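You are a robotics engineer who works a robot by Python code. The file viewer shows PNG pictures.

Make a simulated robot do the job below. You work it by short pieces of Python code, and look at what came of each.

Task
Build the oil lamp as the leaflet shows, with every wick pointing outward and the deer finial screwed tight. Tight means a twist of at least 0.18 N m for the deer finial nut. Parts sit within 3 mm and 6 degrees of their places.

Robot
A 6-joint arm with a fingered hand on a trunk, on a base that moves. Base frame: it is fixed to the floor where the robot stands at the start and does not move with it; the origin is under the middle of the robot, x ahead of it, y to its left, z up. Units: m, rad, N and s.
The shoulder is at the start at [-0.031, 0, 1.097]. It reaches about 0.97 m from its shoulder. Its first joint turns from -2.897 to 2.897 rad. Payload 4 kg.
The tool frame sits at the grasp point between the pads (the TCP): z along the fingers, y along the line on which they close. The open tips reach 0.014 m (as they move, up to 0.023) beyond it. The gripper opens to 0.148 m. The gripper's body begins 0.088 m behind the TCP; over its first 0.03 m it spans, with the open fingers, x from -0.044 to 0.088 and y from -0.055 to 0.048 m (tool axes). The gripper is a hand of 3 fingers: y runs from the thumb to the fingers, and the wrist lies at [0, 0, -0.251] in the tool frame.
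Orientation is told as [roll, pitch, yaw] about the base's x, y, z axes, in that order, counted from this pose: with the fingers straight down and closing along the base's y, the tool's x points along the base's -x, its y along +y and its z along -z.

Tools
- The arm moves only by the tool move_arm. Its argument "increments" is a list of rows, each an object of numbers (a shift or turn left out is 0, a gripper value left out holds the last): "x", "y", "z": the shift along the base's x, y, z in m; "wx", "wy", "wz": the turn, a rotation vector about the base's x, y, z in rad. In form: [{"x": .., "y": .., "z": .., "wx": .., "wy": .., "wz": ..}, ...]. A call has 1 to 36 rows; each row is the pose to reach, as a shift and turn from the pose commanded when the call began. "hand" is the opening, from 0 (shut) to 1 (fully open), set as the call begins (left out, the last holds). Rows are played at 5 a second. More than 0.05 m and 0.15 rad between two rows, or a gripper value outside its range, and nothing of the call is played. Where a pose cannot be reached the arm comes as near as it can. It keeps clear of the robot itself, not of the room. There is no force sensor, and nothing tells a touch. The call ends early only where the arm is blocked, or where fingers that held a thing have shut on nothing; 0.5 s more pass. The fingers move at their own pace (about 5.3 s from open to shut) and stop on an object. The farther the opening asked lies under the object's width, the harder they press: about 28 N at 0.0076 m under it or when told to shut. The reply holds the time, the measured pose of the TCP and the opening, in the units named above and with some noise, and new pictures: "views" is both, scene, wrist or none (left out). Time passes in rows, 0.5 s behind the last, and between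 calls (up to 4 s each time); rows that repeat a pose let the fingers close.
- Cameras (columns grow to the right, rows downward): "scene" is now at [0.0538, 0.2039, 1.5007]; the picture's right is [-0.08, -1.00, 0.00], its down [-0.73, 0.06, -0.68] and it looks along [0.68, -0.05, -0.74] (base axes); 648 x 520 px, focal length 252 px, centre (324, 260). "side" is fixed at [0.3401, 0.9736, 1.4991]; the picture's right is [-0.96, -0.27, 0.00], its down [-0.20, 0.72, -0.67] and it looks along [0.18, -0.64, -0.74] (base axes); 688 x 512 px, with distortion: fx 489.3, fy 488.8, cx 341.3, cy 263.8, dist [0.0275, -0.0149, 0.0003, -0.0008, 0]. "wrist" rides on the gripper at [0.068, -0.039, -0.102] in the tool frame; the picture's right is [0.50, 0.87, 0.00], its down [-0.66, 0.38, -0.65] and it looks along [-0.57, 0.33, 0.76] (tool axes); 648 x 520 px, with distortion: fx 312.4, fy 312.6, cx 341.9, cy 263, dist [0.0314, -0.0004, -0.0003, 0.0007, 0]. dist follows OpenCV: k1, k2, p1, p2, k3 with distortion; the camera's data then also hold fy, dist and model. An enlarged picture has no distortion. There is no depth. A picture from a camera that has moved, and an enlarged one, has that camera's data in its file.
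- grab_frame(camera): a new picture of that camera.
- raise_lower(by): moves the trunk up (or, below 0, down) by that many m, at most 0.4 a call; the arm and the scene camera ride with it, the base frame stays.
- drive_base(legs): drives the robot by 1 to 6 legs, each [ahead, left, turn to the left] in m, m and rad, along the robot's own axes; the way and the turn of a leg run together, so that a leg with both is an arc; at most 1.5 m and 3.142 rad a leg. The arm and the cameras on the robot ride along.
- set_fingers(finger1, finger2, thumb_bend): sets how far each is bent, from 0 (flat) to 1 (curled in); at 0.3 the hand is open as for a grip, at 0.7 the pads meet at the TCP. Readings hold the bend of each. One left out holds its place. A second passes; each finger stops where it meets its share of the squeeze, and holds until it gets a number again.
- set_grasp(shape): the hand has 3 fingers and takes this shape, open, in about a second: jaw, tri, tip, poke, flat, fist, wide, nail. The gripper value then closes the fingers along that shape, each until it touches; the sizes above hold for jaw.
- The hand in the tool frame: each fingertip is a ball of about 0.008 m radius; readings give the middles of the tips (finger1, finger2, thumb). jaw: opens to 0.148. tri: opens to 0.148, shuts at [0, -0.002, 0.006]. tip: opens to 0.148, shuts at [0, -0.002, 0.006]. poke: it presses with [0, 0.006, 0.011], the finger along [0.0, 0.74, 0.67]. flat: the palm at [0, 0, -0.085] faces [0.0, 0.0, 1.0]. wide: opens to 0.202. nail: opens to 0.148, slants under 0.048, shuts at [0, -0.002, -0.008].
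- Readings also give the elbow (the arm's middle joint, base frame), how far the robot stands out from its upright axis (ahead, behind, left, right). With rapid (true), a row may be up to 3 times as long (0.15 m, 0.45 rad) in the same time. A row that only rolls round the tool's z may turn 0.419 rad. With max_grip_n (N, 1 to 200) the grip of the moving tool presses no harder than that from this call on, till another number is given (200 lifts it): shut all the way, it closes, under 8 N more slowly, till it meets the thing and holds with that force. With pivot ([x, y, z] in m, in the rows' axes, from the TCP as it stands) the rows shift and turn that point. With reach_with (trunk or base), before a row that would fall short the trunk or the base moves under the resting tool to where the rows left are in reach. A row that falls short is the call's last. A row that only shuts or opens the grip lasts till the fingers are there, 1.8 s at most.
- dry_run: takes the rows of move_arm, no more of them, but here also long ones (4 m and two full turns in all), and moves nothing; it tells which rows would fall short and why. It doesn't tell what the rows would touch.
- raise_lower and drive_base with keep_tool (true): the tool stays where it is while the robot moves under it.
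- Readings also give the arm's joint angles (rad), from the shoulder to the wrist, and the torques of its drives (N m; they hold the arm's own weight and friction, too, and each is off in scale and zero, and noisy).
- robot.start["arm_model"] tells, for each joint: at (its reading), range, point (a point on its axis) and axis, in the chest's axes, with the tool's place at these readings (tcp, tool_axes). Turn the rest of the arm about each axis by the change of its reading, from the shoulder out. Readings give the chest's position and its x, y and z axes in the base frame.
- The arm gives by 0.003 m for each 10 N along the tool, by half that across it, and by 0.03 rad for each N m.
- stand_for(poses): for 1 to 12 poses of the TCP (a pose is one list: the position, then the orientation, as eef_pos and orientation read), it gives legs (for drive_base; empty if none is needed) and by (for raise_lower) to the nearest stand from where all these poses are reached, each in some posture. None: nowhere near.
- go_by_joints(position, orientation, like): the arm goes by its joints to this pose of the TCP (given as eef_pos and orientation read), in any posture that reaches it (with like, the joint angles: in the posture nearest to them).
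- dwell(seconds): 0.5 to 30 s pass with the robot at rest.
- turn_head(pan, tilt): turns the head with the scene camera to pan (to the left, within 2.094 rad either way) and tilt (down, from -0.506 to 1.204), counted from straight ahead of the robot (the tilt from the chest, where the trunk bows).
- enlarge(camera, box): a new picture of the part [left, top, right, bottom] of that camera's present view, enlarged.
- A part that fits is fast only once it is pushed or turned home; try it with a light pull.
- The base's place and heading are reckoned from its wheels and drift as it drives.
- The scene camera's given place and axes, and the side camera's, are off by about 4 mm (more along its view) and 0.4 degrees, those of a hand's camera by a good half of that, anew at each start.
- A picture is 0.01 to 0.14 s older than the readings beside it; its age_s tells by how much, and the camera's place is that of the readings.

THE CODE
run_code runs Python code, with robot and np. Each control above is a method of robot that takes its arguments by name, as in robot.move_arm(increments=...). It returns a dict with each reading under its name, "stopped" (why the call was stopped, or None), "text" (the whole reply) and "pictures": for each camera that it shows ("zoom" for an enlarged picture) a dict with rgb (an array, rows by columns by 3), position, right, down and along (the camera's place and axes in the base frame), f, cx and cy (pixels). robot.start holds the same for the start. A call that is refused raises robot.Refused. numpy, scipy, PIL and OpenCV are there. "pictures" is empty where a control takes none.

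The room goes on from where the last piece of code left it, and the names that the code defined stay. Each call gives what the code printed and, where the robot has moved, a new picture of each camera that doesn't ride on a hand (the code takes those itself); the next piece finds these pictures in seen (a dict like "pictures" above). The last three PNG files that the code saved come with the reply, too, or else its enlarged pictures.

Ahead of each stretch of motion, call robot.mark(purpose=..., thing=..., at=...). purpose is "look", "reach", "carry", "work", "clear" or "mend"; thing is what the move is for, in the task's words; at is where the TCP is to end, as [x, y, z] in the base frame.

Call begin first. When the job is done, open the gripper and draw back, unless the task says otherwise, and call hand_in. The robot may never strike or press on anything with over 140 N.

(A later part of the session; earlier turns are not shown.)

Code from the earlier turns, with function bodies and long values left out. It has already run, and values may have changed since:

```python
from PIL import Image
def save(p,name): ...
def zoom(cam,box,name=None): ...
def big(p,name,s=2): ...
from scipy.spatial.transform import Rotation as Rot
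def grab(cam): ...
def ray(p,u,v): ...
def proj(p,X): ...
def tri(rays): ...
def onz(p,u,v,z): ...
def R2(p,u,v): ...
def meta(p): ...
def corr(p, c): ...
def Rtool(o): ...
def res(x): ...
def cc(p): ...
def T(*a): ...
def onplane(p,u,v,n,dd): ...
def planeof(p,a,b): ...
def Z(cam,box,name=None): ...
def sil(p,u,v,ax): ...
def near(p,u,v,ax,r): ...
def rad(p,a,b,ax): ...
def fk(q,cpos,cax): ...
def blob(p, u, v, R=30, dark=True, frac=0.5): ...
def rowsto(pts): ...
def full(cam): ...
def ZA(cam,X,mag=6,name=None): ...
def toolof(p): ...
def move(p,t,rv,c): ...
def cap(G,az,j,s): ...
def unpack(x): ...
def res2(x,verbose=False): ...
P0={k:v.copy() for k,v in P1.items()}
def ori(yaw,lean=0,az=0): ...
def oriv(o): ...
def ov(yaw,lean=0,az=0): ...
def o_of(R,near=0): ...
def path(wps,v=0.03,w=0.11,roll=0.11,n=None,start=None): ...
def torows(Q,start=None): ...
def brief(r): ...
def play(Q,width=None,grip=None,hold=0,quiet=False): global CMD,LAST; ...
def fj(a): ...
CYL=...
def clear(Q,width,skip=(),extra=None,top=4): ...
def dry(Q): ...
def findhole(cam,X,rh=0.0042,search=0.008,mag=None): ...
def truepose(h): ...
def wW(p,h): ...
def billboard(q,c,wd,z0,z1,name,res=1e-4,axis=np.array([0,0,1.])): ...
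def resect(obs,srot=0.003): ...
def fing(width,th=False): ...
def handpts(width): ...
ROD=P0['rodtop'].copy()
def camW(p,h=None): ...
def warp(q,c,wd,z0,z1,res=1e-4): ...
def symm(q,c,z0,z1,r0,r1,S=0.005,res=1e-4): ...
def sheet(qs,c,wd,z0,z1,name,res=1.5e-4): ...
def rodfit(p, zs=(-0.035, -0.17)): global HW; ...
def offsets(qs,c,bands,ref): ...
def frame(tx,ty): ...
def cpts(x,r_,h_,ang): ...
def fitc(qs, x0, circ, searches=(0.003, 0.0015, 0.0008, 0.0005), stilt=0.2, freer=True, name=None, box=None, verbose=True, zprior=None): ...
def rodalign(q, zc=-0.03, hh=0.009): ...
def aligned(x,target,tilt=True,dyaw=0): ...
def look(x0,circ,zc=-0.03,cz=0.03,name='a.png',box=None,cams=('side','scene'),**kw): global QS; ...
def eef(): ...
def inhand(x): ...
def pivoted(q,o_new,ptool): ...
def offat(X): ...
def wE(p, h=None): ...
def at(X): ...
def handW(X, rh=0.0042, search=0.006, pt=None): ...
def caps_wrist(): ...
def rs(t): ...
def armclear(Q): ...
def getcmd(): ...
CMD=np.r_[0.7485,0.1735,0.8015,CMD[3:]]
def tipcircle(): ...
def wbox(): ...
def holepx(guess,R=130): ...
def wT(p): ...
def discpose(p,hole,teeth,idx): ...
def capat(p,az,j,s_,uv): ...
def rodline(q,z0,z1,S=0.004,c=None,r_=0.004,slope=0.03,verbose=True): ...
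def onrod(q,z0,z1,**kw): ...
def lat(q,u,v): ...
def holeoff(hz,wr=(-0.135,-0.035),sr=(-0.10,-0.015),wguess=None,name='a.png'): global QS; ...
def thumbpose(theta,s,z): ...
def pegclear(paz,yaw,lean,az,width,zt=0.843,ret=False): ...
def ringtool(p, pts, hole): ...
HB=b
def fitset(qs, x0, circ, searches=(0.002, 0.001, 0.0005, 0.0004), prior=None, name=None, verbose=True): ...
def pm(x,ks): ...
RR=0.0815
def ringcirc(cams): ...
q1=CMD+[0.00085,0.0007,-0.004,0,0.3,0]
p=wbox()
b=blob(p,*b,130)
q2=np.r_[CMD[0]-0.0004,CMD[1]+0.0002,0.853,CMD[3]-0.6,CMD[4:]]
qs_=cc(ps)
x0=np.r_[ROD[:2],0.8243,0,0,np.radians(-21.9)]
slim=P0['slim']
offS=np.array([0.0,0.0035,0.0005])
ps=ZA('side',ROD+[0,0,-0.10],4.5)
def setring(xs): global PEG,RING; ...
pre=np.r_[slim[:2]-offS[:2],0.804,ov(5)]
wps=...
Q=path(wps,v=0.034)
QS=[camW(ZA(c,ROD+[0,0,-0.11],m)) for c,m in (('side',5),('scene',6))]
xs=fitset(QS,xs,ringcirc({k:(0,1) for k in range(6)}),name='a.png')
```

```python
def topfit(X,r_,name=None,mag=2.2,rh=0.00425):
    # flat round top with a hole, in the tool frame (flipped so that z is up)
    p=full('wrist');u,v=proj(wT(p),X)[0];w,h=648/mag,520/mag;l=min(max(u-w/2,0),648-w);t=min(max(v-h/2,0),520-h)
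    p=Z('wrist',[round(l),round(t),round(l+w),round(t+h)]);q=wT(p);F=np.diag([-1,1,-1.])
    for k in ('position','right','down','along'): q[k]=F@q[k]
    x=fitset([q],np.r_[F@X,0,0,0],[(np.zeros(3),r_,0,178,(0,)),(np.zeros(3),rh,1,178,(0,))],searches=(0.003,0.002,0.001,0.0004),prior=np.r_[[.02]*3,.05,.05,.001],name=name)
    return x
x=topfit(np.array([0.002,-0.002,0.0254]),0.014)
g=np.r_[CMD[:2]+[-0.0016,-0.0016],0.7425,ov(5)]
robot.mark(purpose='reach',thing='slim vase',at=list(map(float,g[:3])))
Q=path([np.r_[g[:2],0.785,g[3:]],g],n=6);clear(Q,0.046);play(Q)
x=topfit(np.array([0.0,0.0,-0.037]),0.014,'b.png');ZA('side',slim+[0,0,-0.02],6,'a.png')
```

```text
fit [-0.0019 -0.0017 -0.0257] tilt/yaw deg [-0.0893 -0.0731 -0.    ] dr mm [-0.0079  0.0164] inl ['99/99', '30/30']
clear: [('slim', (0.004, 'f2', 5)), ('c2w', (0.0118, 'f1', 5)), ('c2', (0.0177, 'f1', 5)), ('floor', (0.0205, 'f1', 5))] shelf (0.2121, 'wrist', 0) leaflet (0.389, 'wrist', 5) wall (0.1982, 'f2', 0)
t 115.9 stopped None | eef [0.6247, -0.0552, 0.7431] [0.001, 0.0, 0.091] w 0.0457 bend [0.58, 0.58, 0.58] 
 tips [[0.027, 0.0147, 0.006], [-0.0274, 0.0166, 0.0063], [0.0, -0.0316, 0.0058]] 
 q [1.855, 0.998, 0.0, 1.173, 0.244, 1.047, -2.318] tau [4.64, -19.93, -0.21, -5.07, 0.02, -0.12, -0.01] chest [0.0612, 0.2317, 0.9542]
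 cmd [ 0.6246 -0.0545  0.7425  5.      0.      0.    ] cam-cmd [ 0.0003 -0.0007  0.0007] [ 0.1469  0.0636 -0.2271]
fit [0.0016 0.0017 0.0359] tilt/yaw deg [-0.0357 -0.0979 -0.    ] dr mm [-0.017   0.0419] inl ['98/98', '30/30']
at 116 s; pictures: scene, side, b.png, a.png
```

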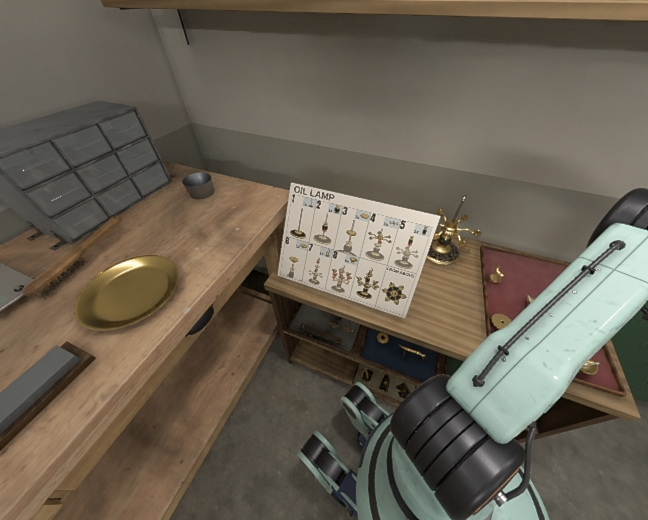

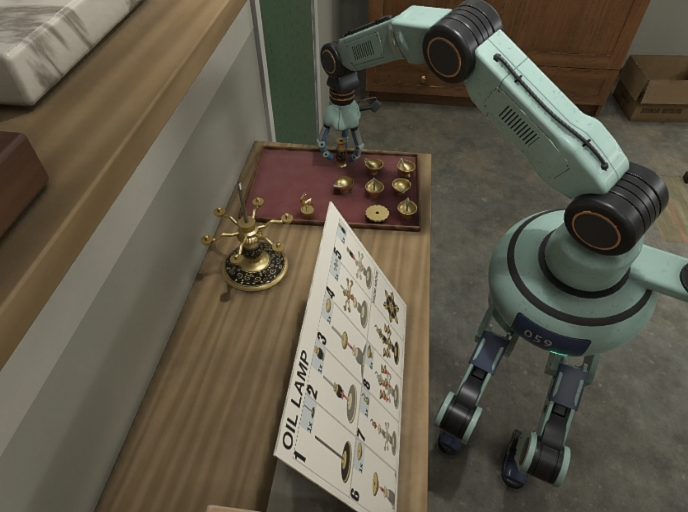

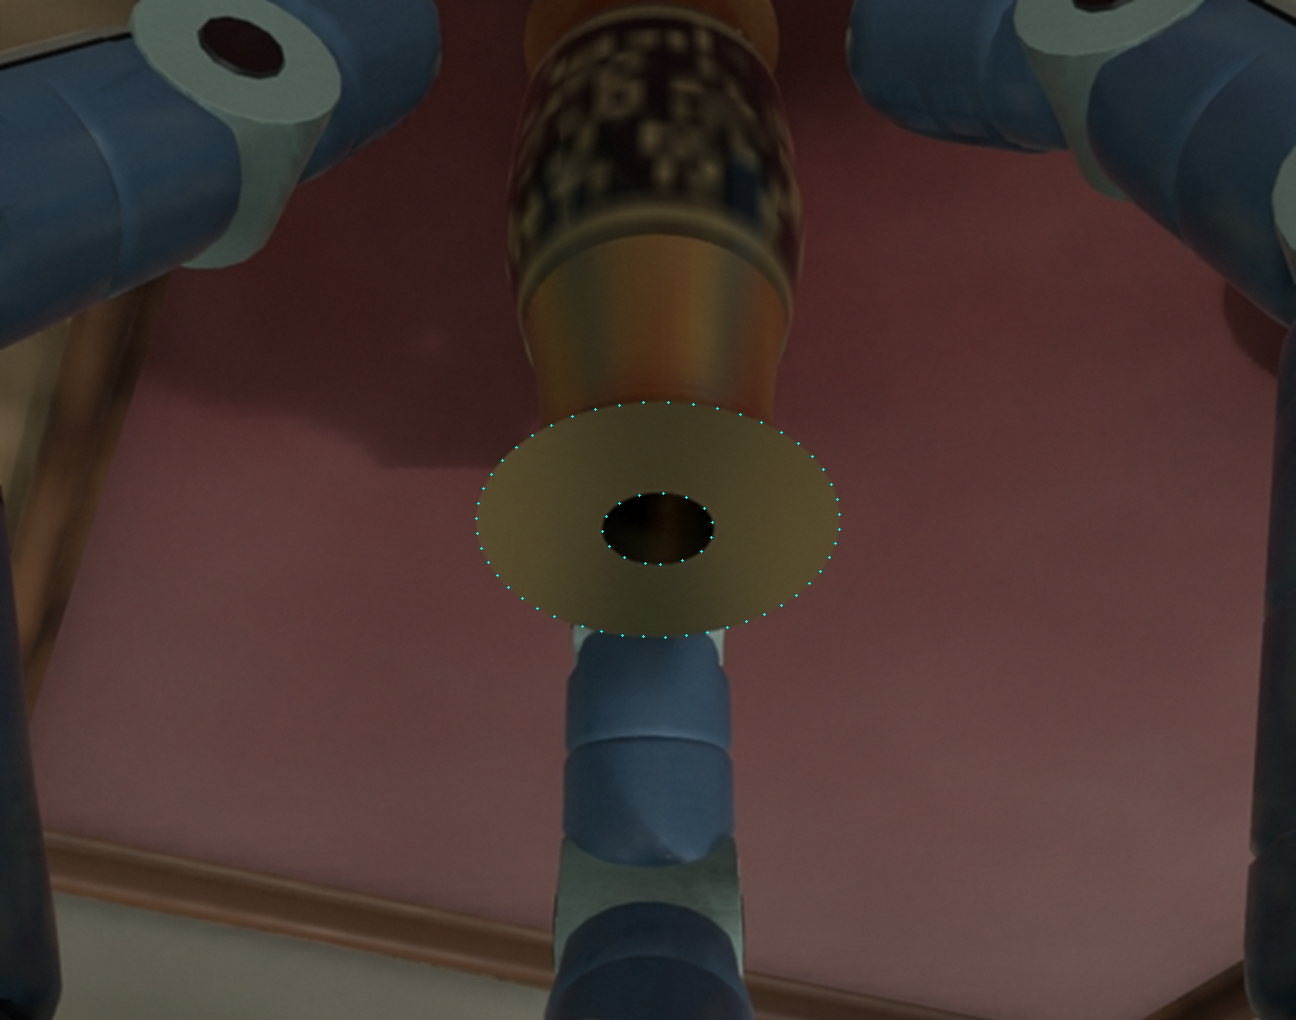

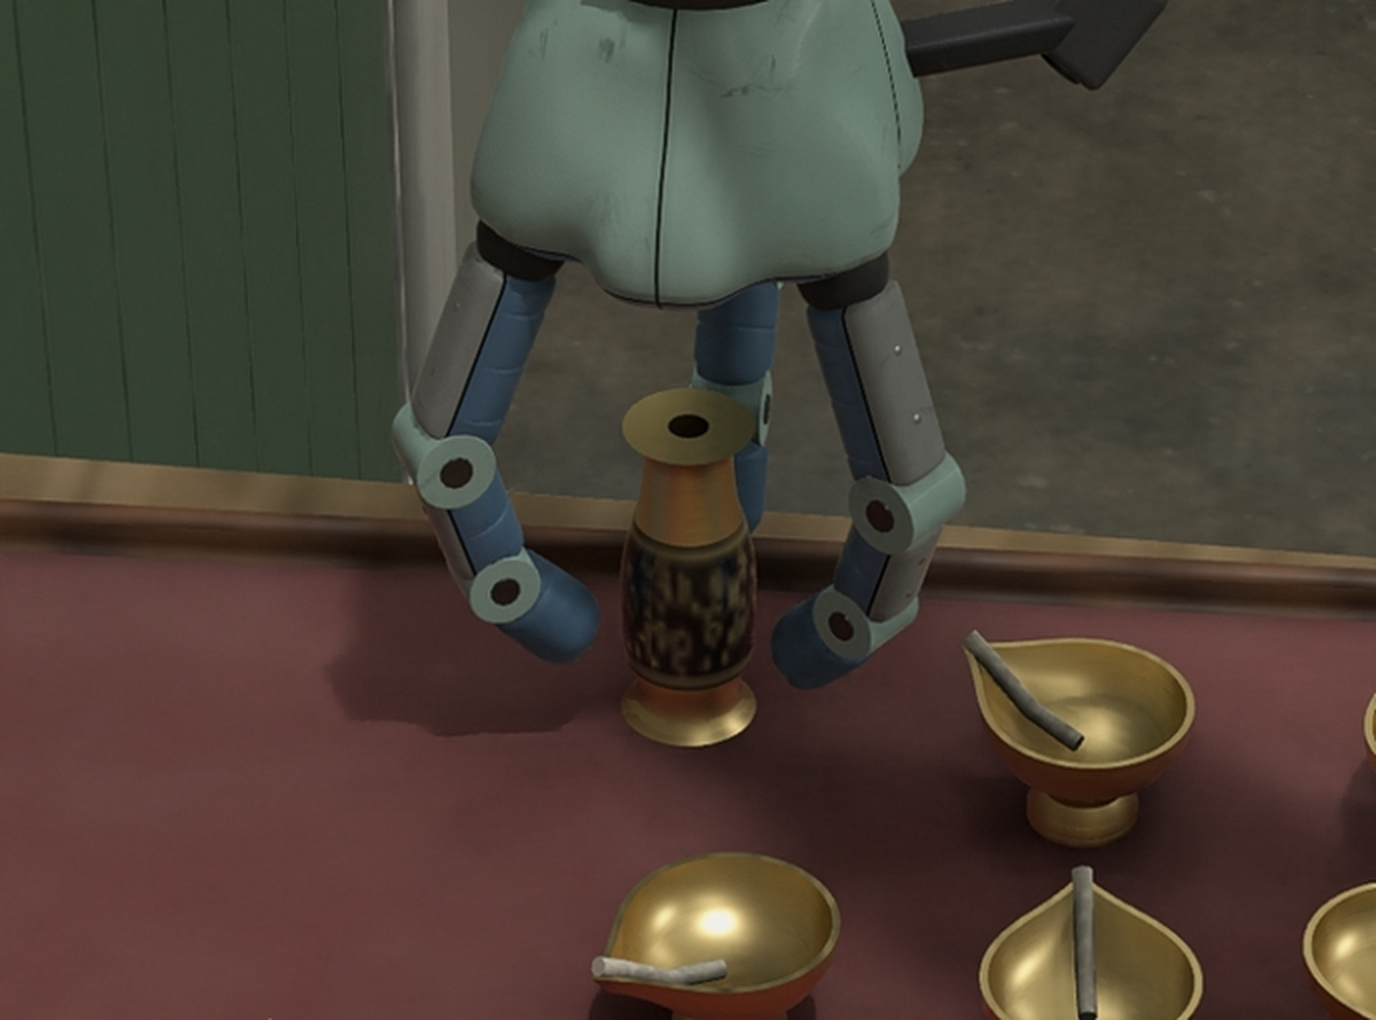

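```python
g=CMD+[0.0010,0.0015,-0.0005,0,0,0]
play([g],width=0,grip=10,hold=5);tipcircle()
XS0=topfit(np.array([0.0,0.0,-0.0365]),0.014,'b.png');ZA('side',slim+[0,0,-0.02],6,'a.png')
```

```text
t 117.6 stopped None | eef [0.6255, -0.0546, 0.743] [0.001, 0.0, 0.091] w 0.0239 bend [0.64, 0.63, 0.64] 
 tips [[0.0166, 0.0099, 0.0058], [-0.0178, 0.0105, 0.0048], [0.0005, -0.0188, 0.0053]] 
 q [1.852, 0.997, 0.0, 1.178, 0.246, 1.044, -2.316] tau [4.55, -20.55, -0.3, -5.6, 0.01, -0.03, 0.04] chest [0.0612, 0.2317, 0.9542]
 cmd [ 0.6256 -0.053   0.742   5.      0.      0.    ] cam-cmd [ 0.0006 -0.0005 -0.0006] [ 0.2197  0.04   -0.1108]
tip circle [-0.0008  0.0008  0.0196] z [0.0058 0.0048 0.0053]
fit [0.0011 0.0011 0.0365] tilt/yaw deg [-0.0414 -0.0991  0.    ] dr mm [-0.012   0.0327] inl ['98/98', '30/30']
at 118 s; pictures: scene, side, b.png, a.png
```

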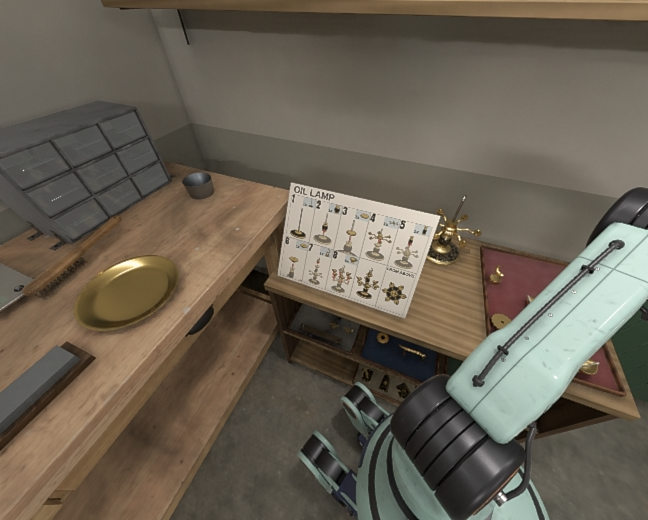

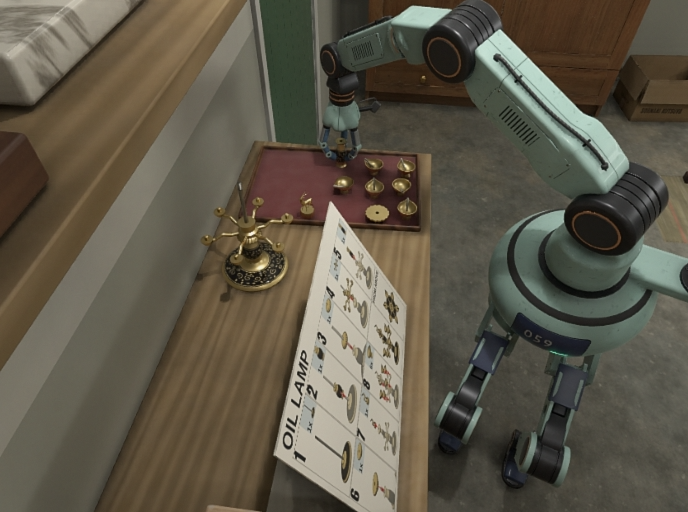

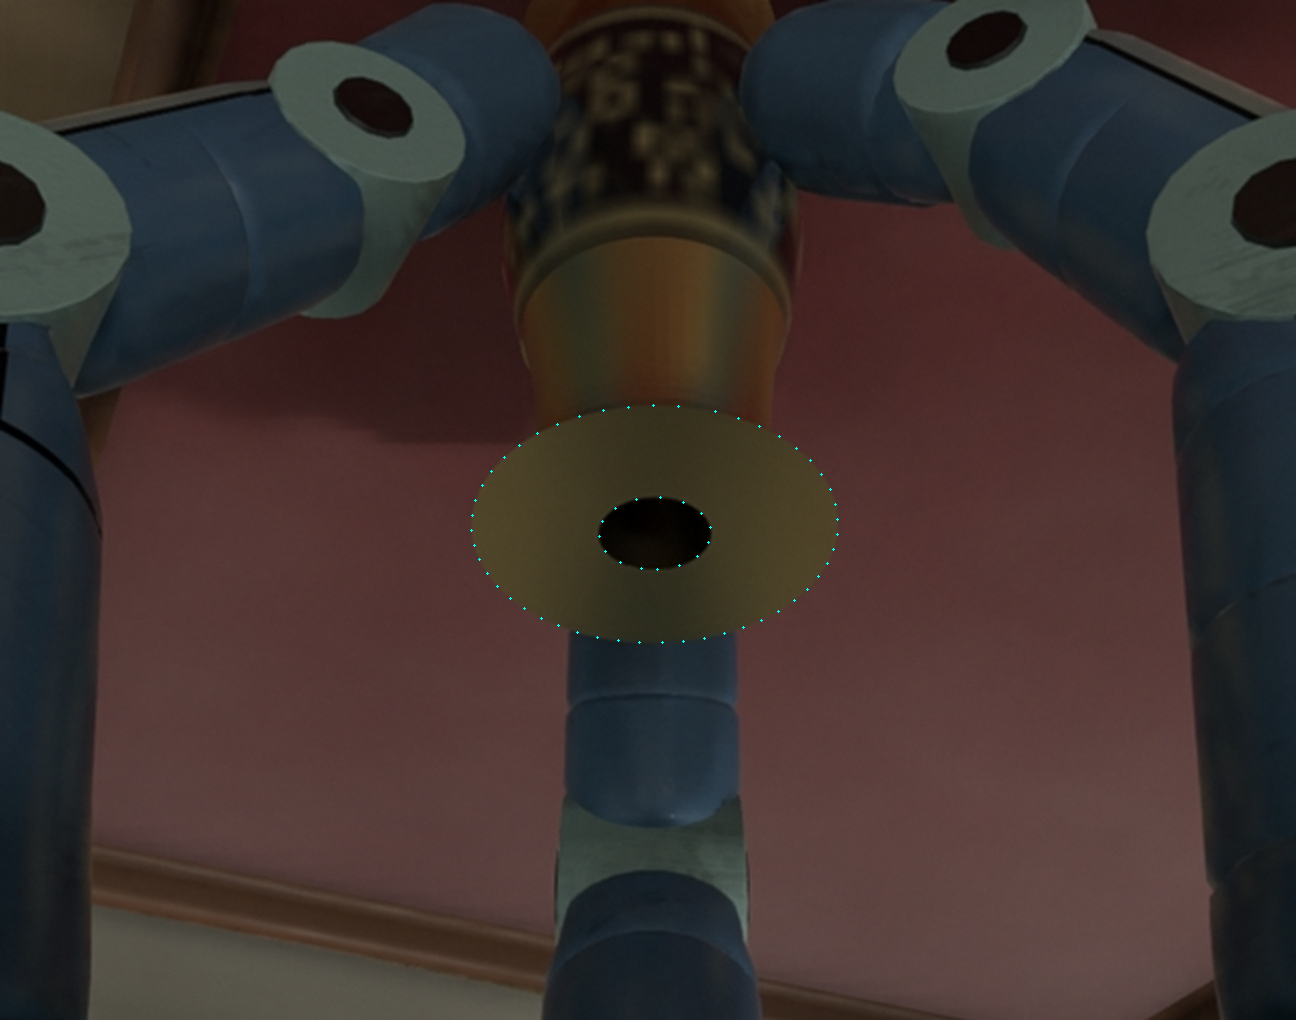

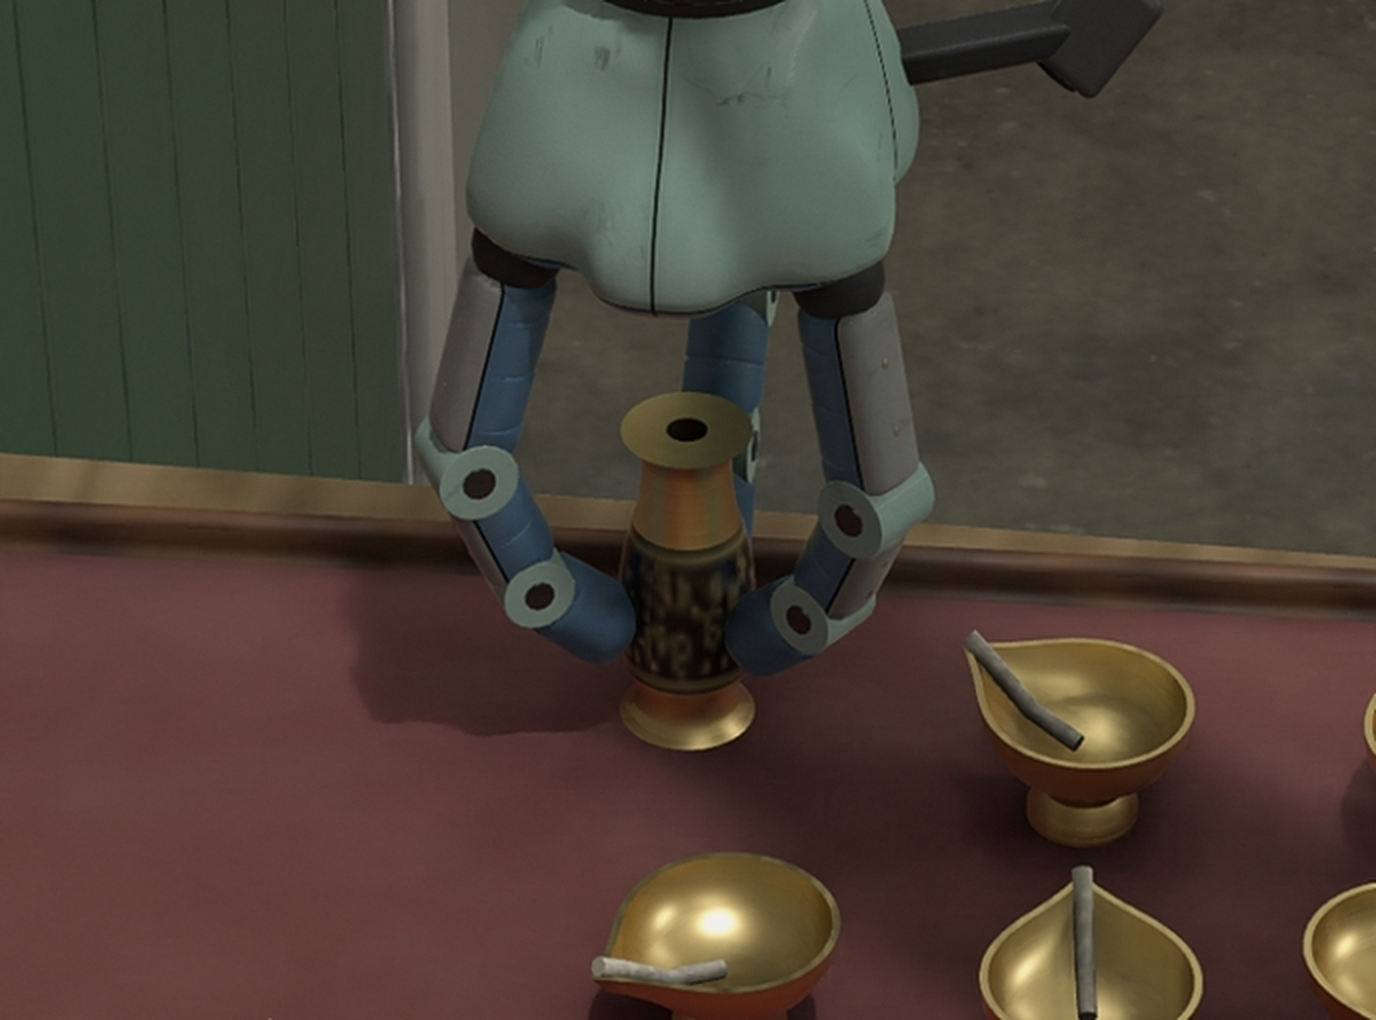

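```python
CYL.pop('slim',None)
slimpts=np.array([[0,0,z,0.015] for z in (0.02,0,-0.02)]+[[0.012*np.cos(a),0.012*np.sin(a),0.032,0.003] for a in np.arange(0,6.28,0.5)])
hov=np.r_[0.7082,0.3421,0.9765,ov(0)]
S0=CMD+[0,0,0.003,0,0,0]
wps=[CMD+[0,0,0.014,0,0,0],np.r_[0.630,-0.040,0.80,ov(5)],np.r_[0.662,0.11,0.925,ov(2)],np.r_[hov[0]-0.010,hov[1]-0.05,0.982,ov(0)],hov]
Q=np.vstack([S0,path(wps,v=0.031,start=S0)]);print(len(Q))
clear(path(wps,n=100)[8:],0.024,extra=slimpts);armclear(Q);dry(Q)
robot.mark(purpose='carry',thing='slim vase',at=list(map(float,hov[:3])))
play(Q);tipcircle()
XS1=topfit(np.array([0.0,0.0,-0.0365]),0.014)
big(full('wrist'),'b.png');ZA('side',ROD+[0,0,0.015],6,'a.png')
```

```text
21
clear: [('rod', (0.0065, 'part', 91)), ('shelf', (0.03, 'wrist', 80)), ('floor', (0.04, 'part', 0)), ('c2w', (0.0475, 'part', 0))] shelf (0.03, 'wrist', 80) leaflet (0.1348, 'f1', 89) wall (0.0646, 'wrist', 91)
forearm-shelf (np.float64(0.0185), 17, np.float64(0.12)) forearm-leaflet (np.float64(0.2028), 20, np.float64(0.35)) last reach 0.684
dry: every row is in reach
t 122.2 stopped None | eef [0.7085, 0.3423, 0.9752] [0.002, 0.0, 0.003] w 0.0238 bend [0.64, 0.63, 0.64] 
 tips [[0.016, 0.0092, 0.005], [-0.0178, 0.0105, 0.0048], [-0.0007, -0.0183, 0.0061]] 
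 q [1.3, 0.759, 0.0, 0.696, 0.213, 1.627, -1.527] tau [4.43, -20.47, -0.32, -5.73, 0.04, -0.13, -0.02] chest [0.0613, 0.2318, 0.9542]
 cmd [0.7082 0.3421 0.9765 0.     0.     0.    ] cam-cmd [-0.0002  0.0006 -0.0013] [ 0.1775  0.0966 -0.0339]
tip circle [-0.0012  0.0009  0.0192] z [0.005  0.0048 0.0061]
fit [0.0021 0.0012 0.0363] tilt/yaw deg [ 0.9916 -0.0359  0.    ] dr mm [-0.0136  0.0332] inl ['95/95', '30/30']
at 122 s; pictures: scene, side, b.png, a.png
```

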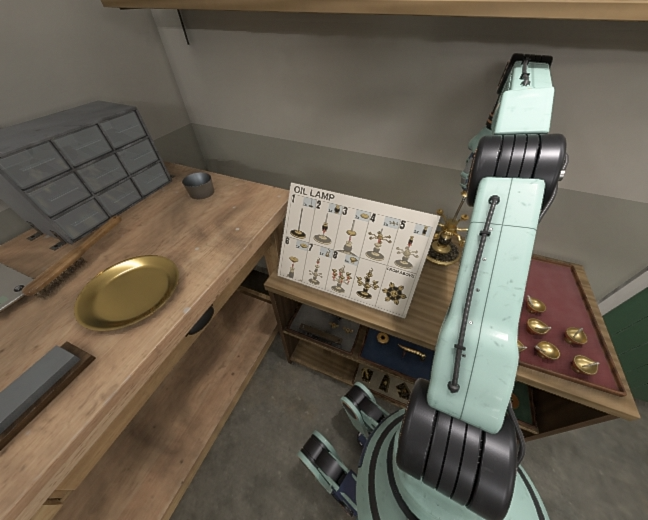

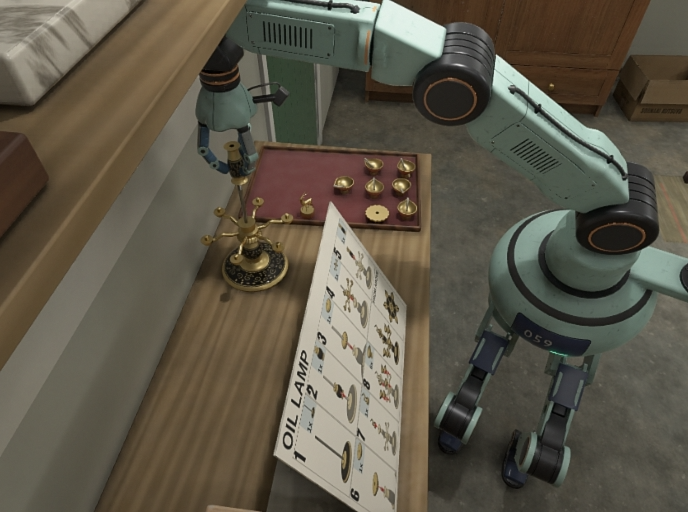

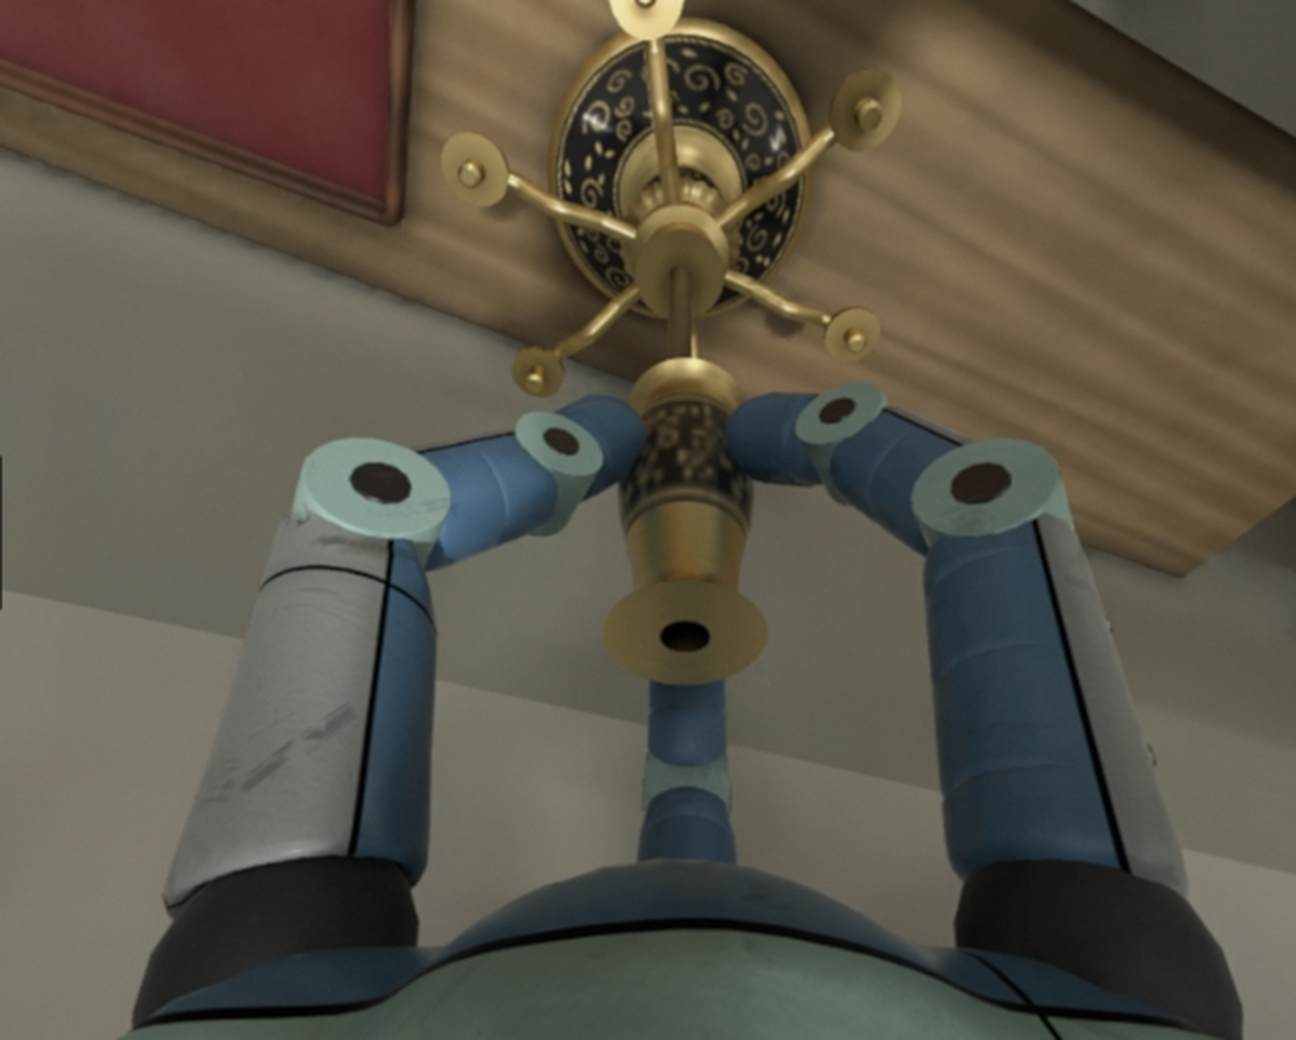

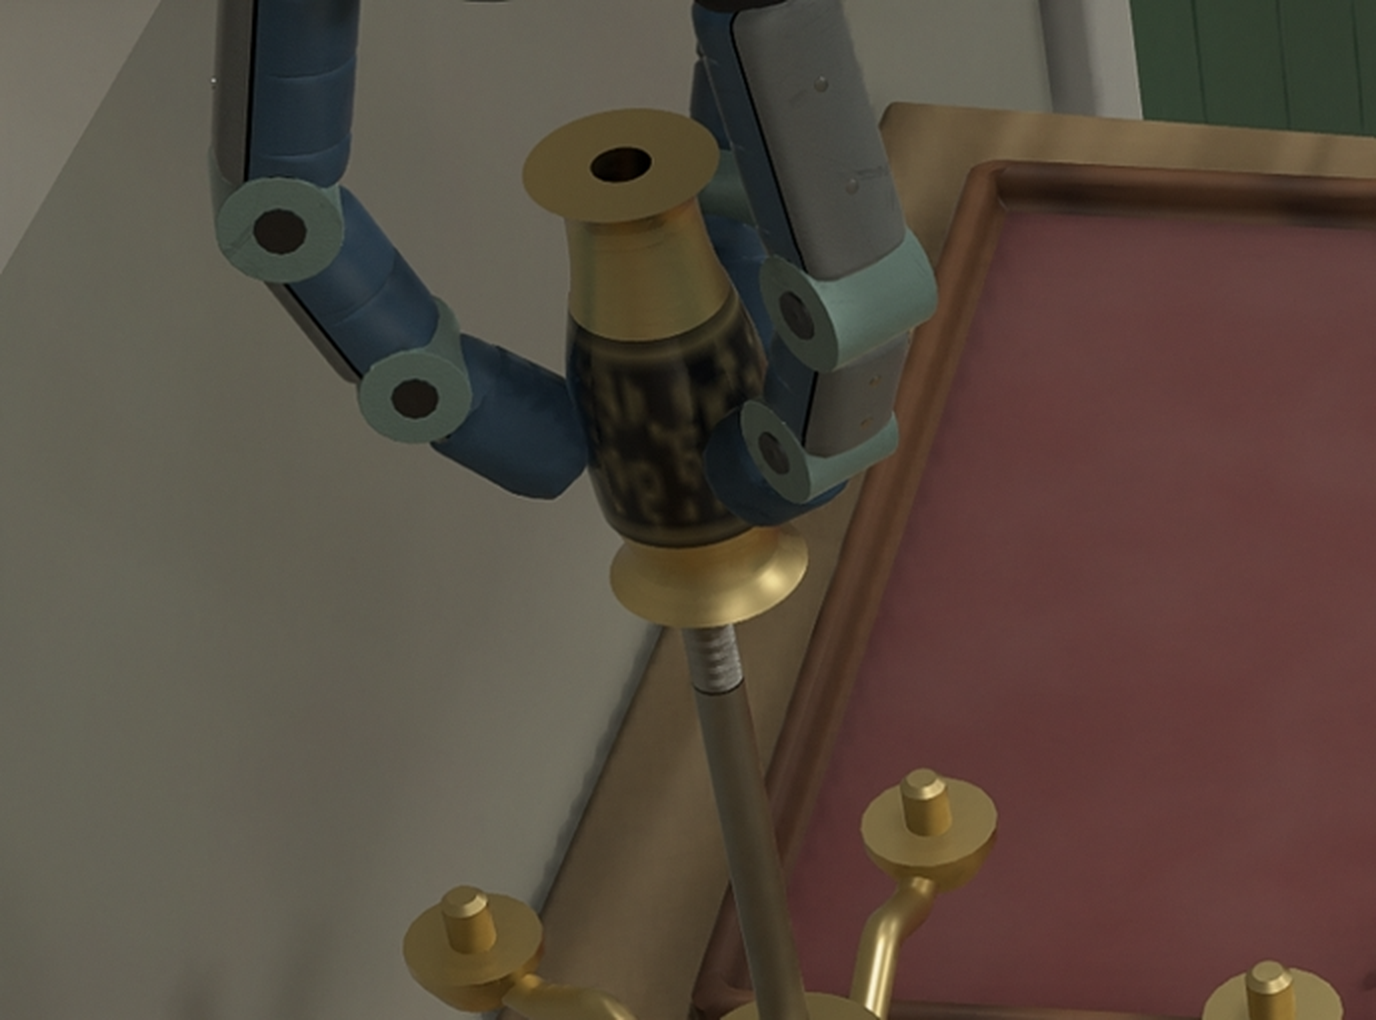

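```python
def Rof(x): return frame(x[3],x[4])@Rot.from_euler('z',x[5]).as_matrix()
def rigid(q,T_):
    q=dict(q);R_,t_=T_;q['position']=R_@q['position']+t_
    for k in ('right','down','along'): q[k]=R_@q[k]
    return q
def onring(q,ks=range(6),name=None,searches=(0.007,0.004,0.002,0.001,0.0006),extra=(),prior=None,x0=None):
    x=fitset([q],RING if x0 is None else x0,ringcirc({k:(0,) for k in ks})+list(extra),searches=searches,name=name,prior=np.r_[[.01]*3,[.006]*3] if prior is None else prior)
    R_=Rof(RING)@Rof(x).T;return R_,RING[:3]-R_@x[:3]
pw=Z('wrist',[117,0,567,361]);TW=onring(wE(pw),extra=[(np.array([0,0,0.0276]),0.0166,1,175,(0,))]);qw=rigid(wE(pw),TW)
pE=eef()[0];tcpW=TW[0]@(pE+offat(pE))+TW[1];print('tcp true',tcpW,(tcpW-CMD[:3])*1e3)
qs_=onrod(cc(ZA('side',ROD+[0,0,0.015],6)),-0.07,-0.02,S=0.002,slope=0.0)
SL=[(np.array([0,0,0.0714]),0.014,0,178,(0,1)),(np.array([0,0,0.0714]),0.00425,1,178,(0,1)),(np.array([0,0,0.0]),0.0148,2,110,(0,1))]
x=fitset([qs_,qw],np.r_[ROD+[0,0,0.006],0.01,0,0],SL,name='a.png',prior=np.r_[[.02]*3,.3,.3,.001]);print((x[:3]-ROD)*1e3)
```

```text
fit [0.711  0.3468 0.8083] tilt/yaw deg [  0.1934  -0.1606 -22.1701] dr mm [0.0559 0.3238] inl ['48/69', '3/27', '73/80', '60/71', '30/30', '77/81', '53/80']
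tcp true [0.7042 0.3455 0.9749] [-4.0194  3.3559 -1.6236]
side rod line score 1.11 off -0.04 mm slope 0.0000
fit [0.7053 0.3464 0.9401] tilt/yaw deg [ 1.4252 -0.1132 -0.    ] dr mm [-0.0033  0.0378  0.16  ] inl ['99/99', '30/30', '63/63', '11/27', '3/6', '5/19']
[-2.3273  0.1651  5.1524]
at 122 s; pictures: none, as the robot has not moved
```

```python
def shrink(name,w=1800):
    im=Image.open(name)
    if im.width>w: im.resize((w,int(im.height*w/im.width)),Image.LANCZOS).save(name)
pw=Z('wrist',[117,0,567,361])
x1=fitset([wE(pw)],RING,ringcirc({k:(0,) for k in (0,2,3,4,5)}),searches=(0.005,0.004,0.003,0.002,0.001,0.0006),prior=np.r_[[.01]*3,[.006]*3],name='b.png');print((x1-RING)[:3]*1e3)
R_=Rof(RING)@Rof(x1).T;TW=(R_,RING[:3]-R_@x1[:3]);qw=rigid(wE(pw),TW)
tcpW=TW[0]@(pE+offat(pE))+TW[1];print('tcp true',tcpW,(tcpW-CMD[:3])*1e3)
xa=fitset([qs_],np.r_[ROD+[0,0,0.006],0.01,0,0],SL,prior=np.r_[[.02]*3,.3,.3,.001]);print('side',(xa[:3]-ROD)*1e3)
xb=fitset([qw],np.r_[ROD+[0,0,0.006],0.01,0,0],SL,searches=(0.004,0.003,0.002,0.001,0.0005),prior=np.r_[[.02]*3,.3,.3,.001]);print('wrist',(xb[:3]-ROD)*1e3)
x=fitset([qs_,qw],xb,SL,name='a.png',searches=(0.003,0.002,0.001,0.0005),prior=np.r_[[.02]*3,.3,.3,.001]);print((x[:3]-ROD)*1e3);shrink('a.png')
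```

```text
fit [0.711  0.3468 0.8082] tilt/yaw deg [  0.063   -0.2875 -22.157 ] dr mm [0.0671] inl ['44/68', '71/80', '61/75', '28/30', '78/82']
[3.1898 0.7956 0.5039]
tcp true [0.7045 0.3458 0.975 ] [-3.6591  3.7289 -1.5003]
fit [0.7043 0.3481 0.9416] tilt/yaw deg [ 1.2986  0.077  -0.    ] dr mm [-0.0743  0.0212  0.0898] inl ['99/99', '30/30', '63/63']
side [-3.306   1.8883  6.6791]
fit [0.7044 0.3463 0.941 ] tilt/yaw deg [0.9242 0.1564 0.    ] dr mm [-0.2555 -0.0698 -0.0393] inl ['93/94', '30/30', '45/46']
wrist [-3.2342  0.0896  6.1389]
fit [0.7049 0.3466 0.9405] tilt/yaw deg [ 1.3987  0.1103 -0.    ] dr mm [-0.0558  0.0171  0.276 ] inl ['99/99', '30/30', '49/63', '21/94', '6/30', '40/46']
[-2.6438  0.4319  5.56  ]
at 122 s; pictures: b.png, a.png
```

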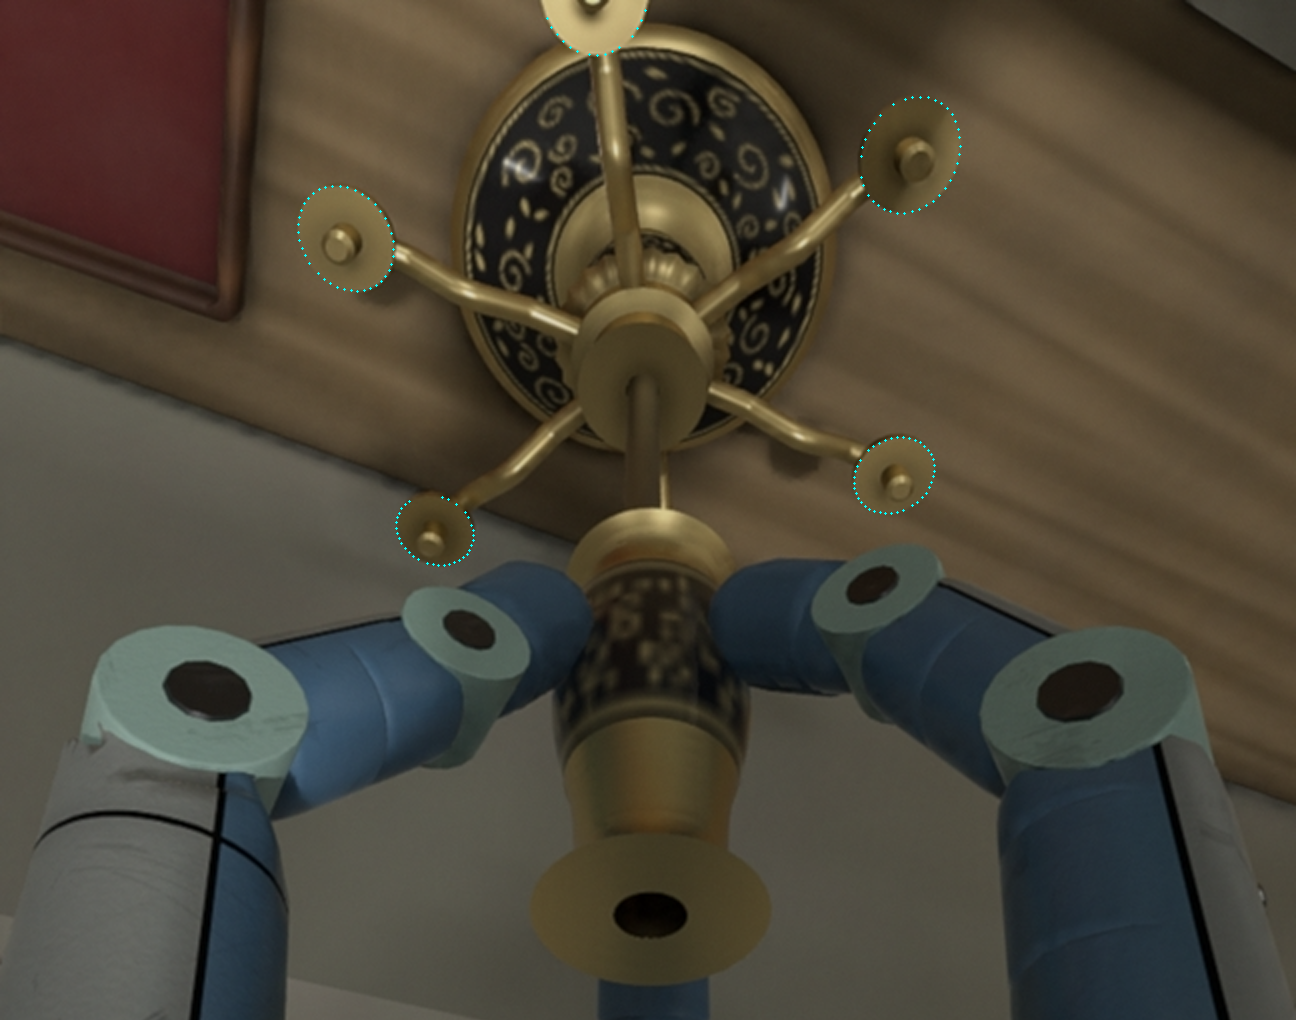

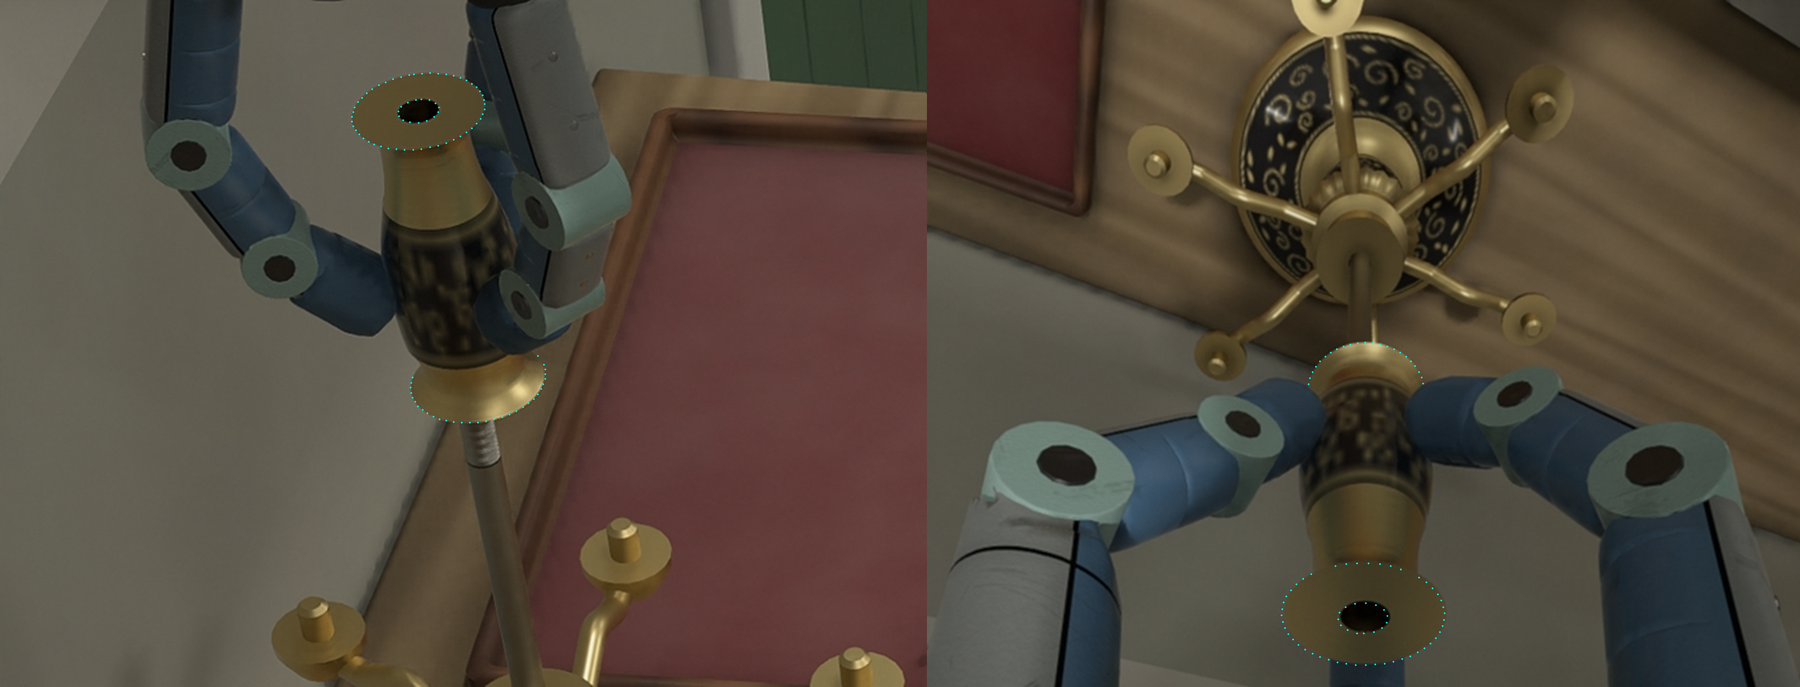

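```python
xx=np.r_[ROD+[-0.0025,0.0003,0.0055],np.radians([1.3,0.1])]
q1=aligned(xx,ROD+[-0.0002,0,0.002]);q2=q1+[0,0,-0.008,0,0,0];print(q1)
robot.mark(purpose='carry',thing='slim vase',at=[float(q2[0]),float(q2[1]),0.871])
play(np.vstack([path([q1],n=3),path([q2],n=3,start=q1)]));tipcircle()
XS2=topfit(np.array([-0.002,0.001,-0.0365]),0.014)
qs_=onrod(cc(ZA('side',ROD+[0,0,0.005],6)),-0.07,-0.03,S=0.002,slope=0.0)
xa=fitset([qs_],np.r_[ROD+[0,0,-0.006],0.0,0,0],SL,prior=np.r_[[.02]*3,.3,.3,.001],name='a.png');print('side',(xa[:3]-ROD)*1e3)
```

```text
[ 0.7097  0.3417  0.973   0.     -1.3    -0.1   ]
t 123.9 stopped None | eef [0.7095, 0.3417, 0.964] [0.006, -0.017, 0.003] w 0.0237 bend [0.64, 0.63, 0.64] 
 tips [[0.0169, 0.0106, 0.0061], [-0.0178, 0.0105, 0.0048], [-0.0007, -0.0183, 0.0061]] 
 q [1.299, 0.738, 0.0, 0.77, 0.215, 1.557, -1.536] tau [4.17, -20.27, -0.41, -5.89, -0.06, -0.19, 0.04] chest [0.0613, 0.2317, 0.9542]
 cmd [ 0.7097  0.3417  0.965   0.     -1.3    -0.1   ] cam-cmd [ 0.0006 -0.0001 -0.0005] [ 0.1692  0.2487 -0.1479]
tip circle [-0.0004  0.0013  0.0196] z [0.0061 0.0048 0.0061]
fit [0.0012 0.0017 0.0362] tilt/yaw deg [ 0.1998  0.3254 -0.    ] dr mm [-0.0117  0.0382] inl ['96/97', '30/30']
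side rod line score 1.07 off -0.16 mm slope 0.0000
fit [0.7061 0.3494 0.9319] tilt/yaw deg [-0.67    0.4044  0.    ] dr mm [-0.138   0.0007  0.0268] inl ['99/99', '30/30', '65/65']
side [-1.5242  3.1598 -2.9441]
at 124 s; pictures: scene, side, a.png
```

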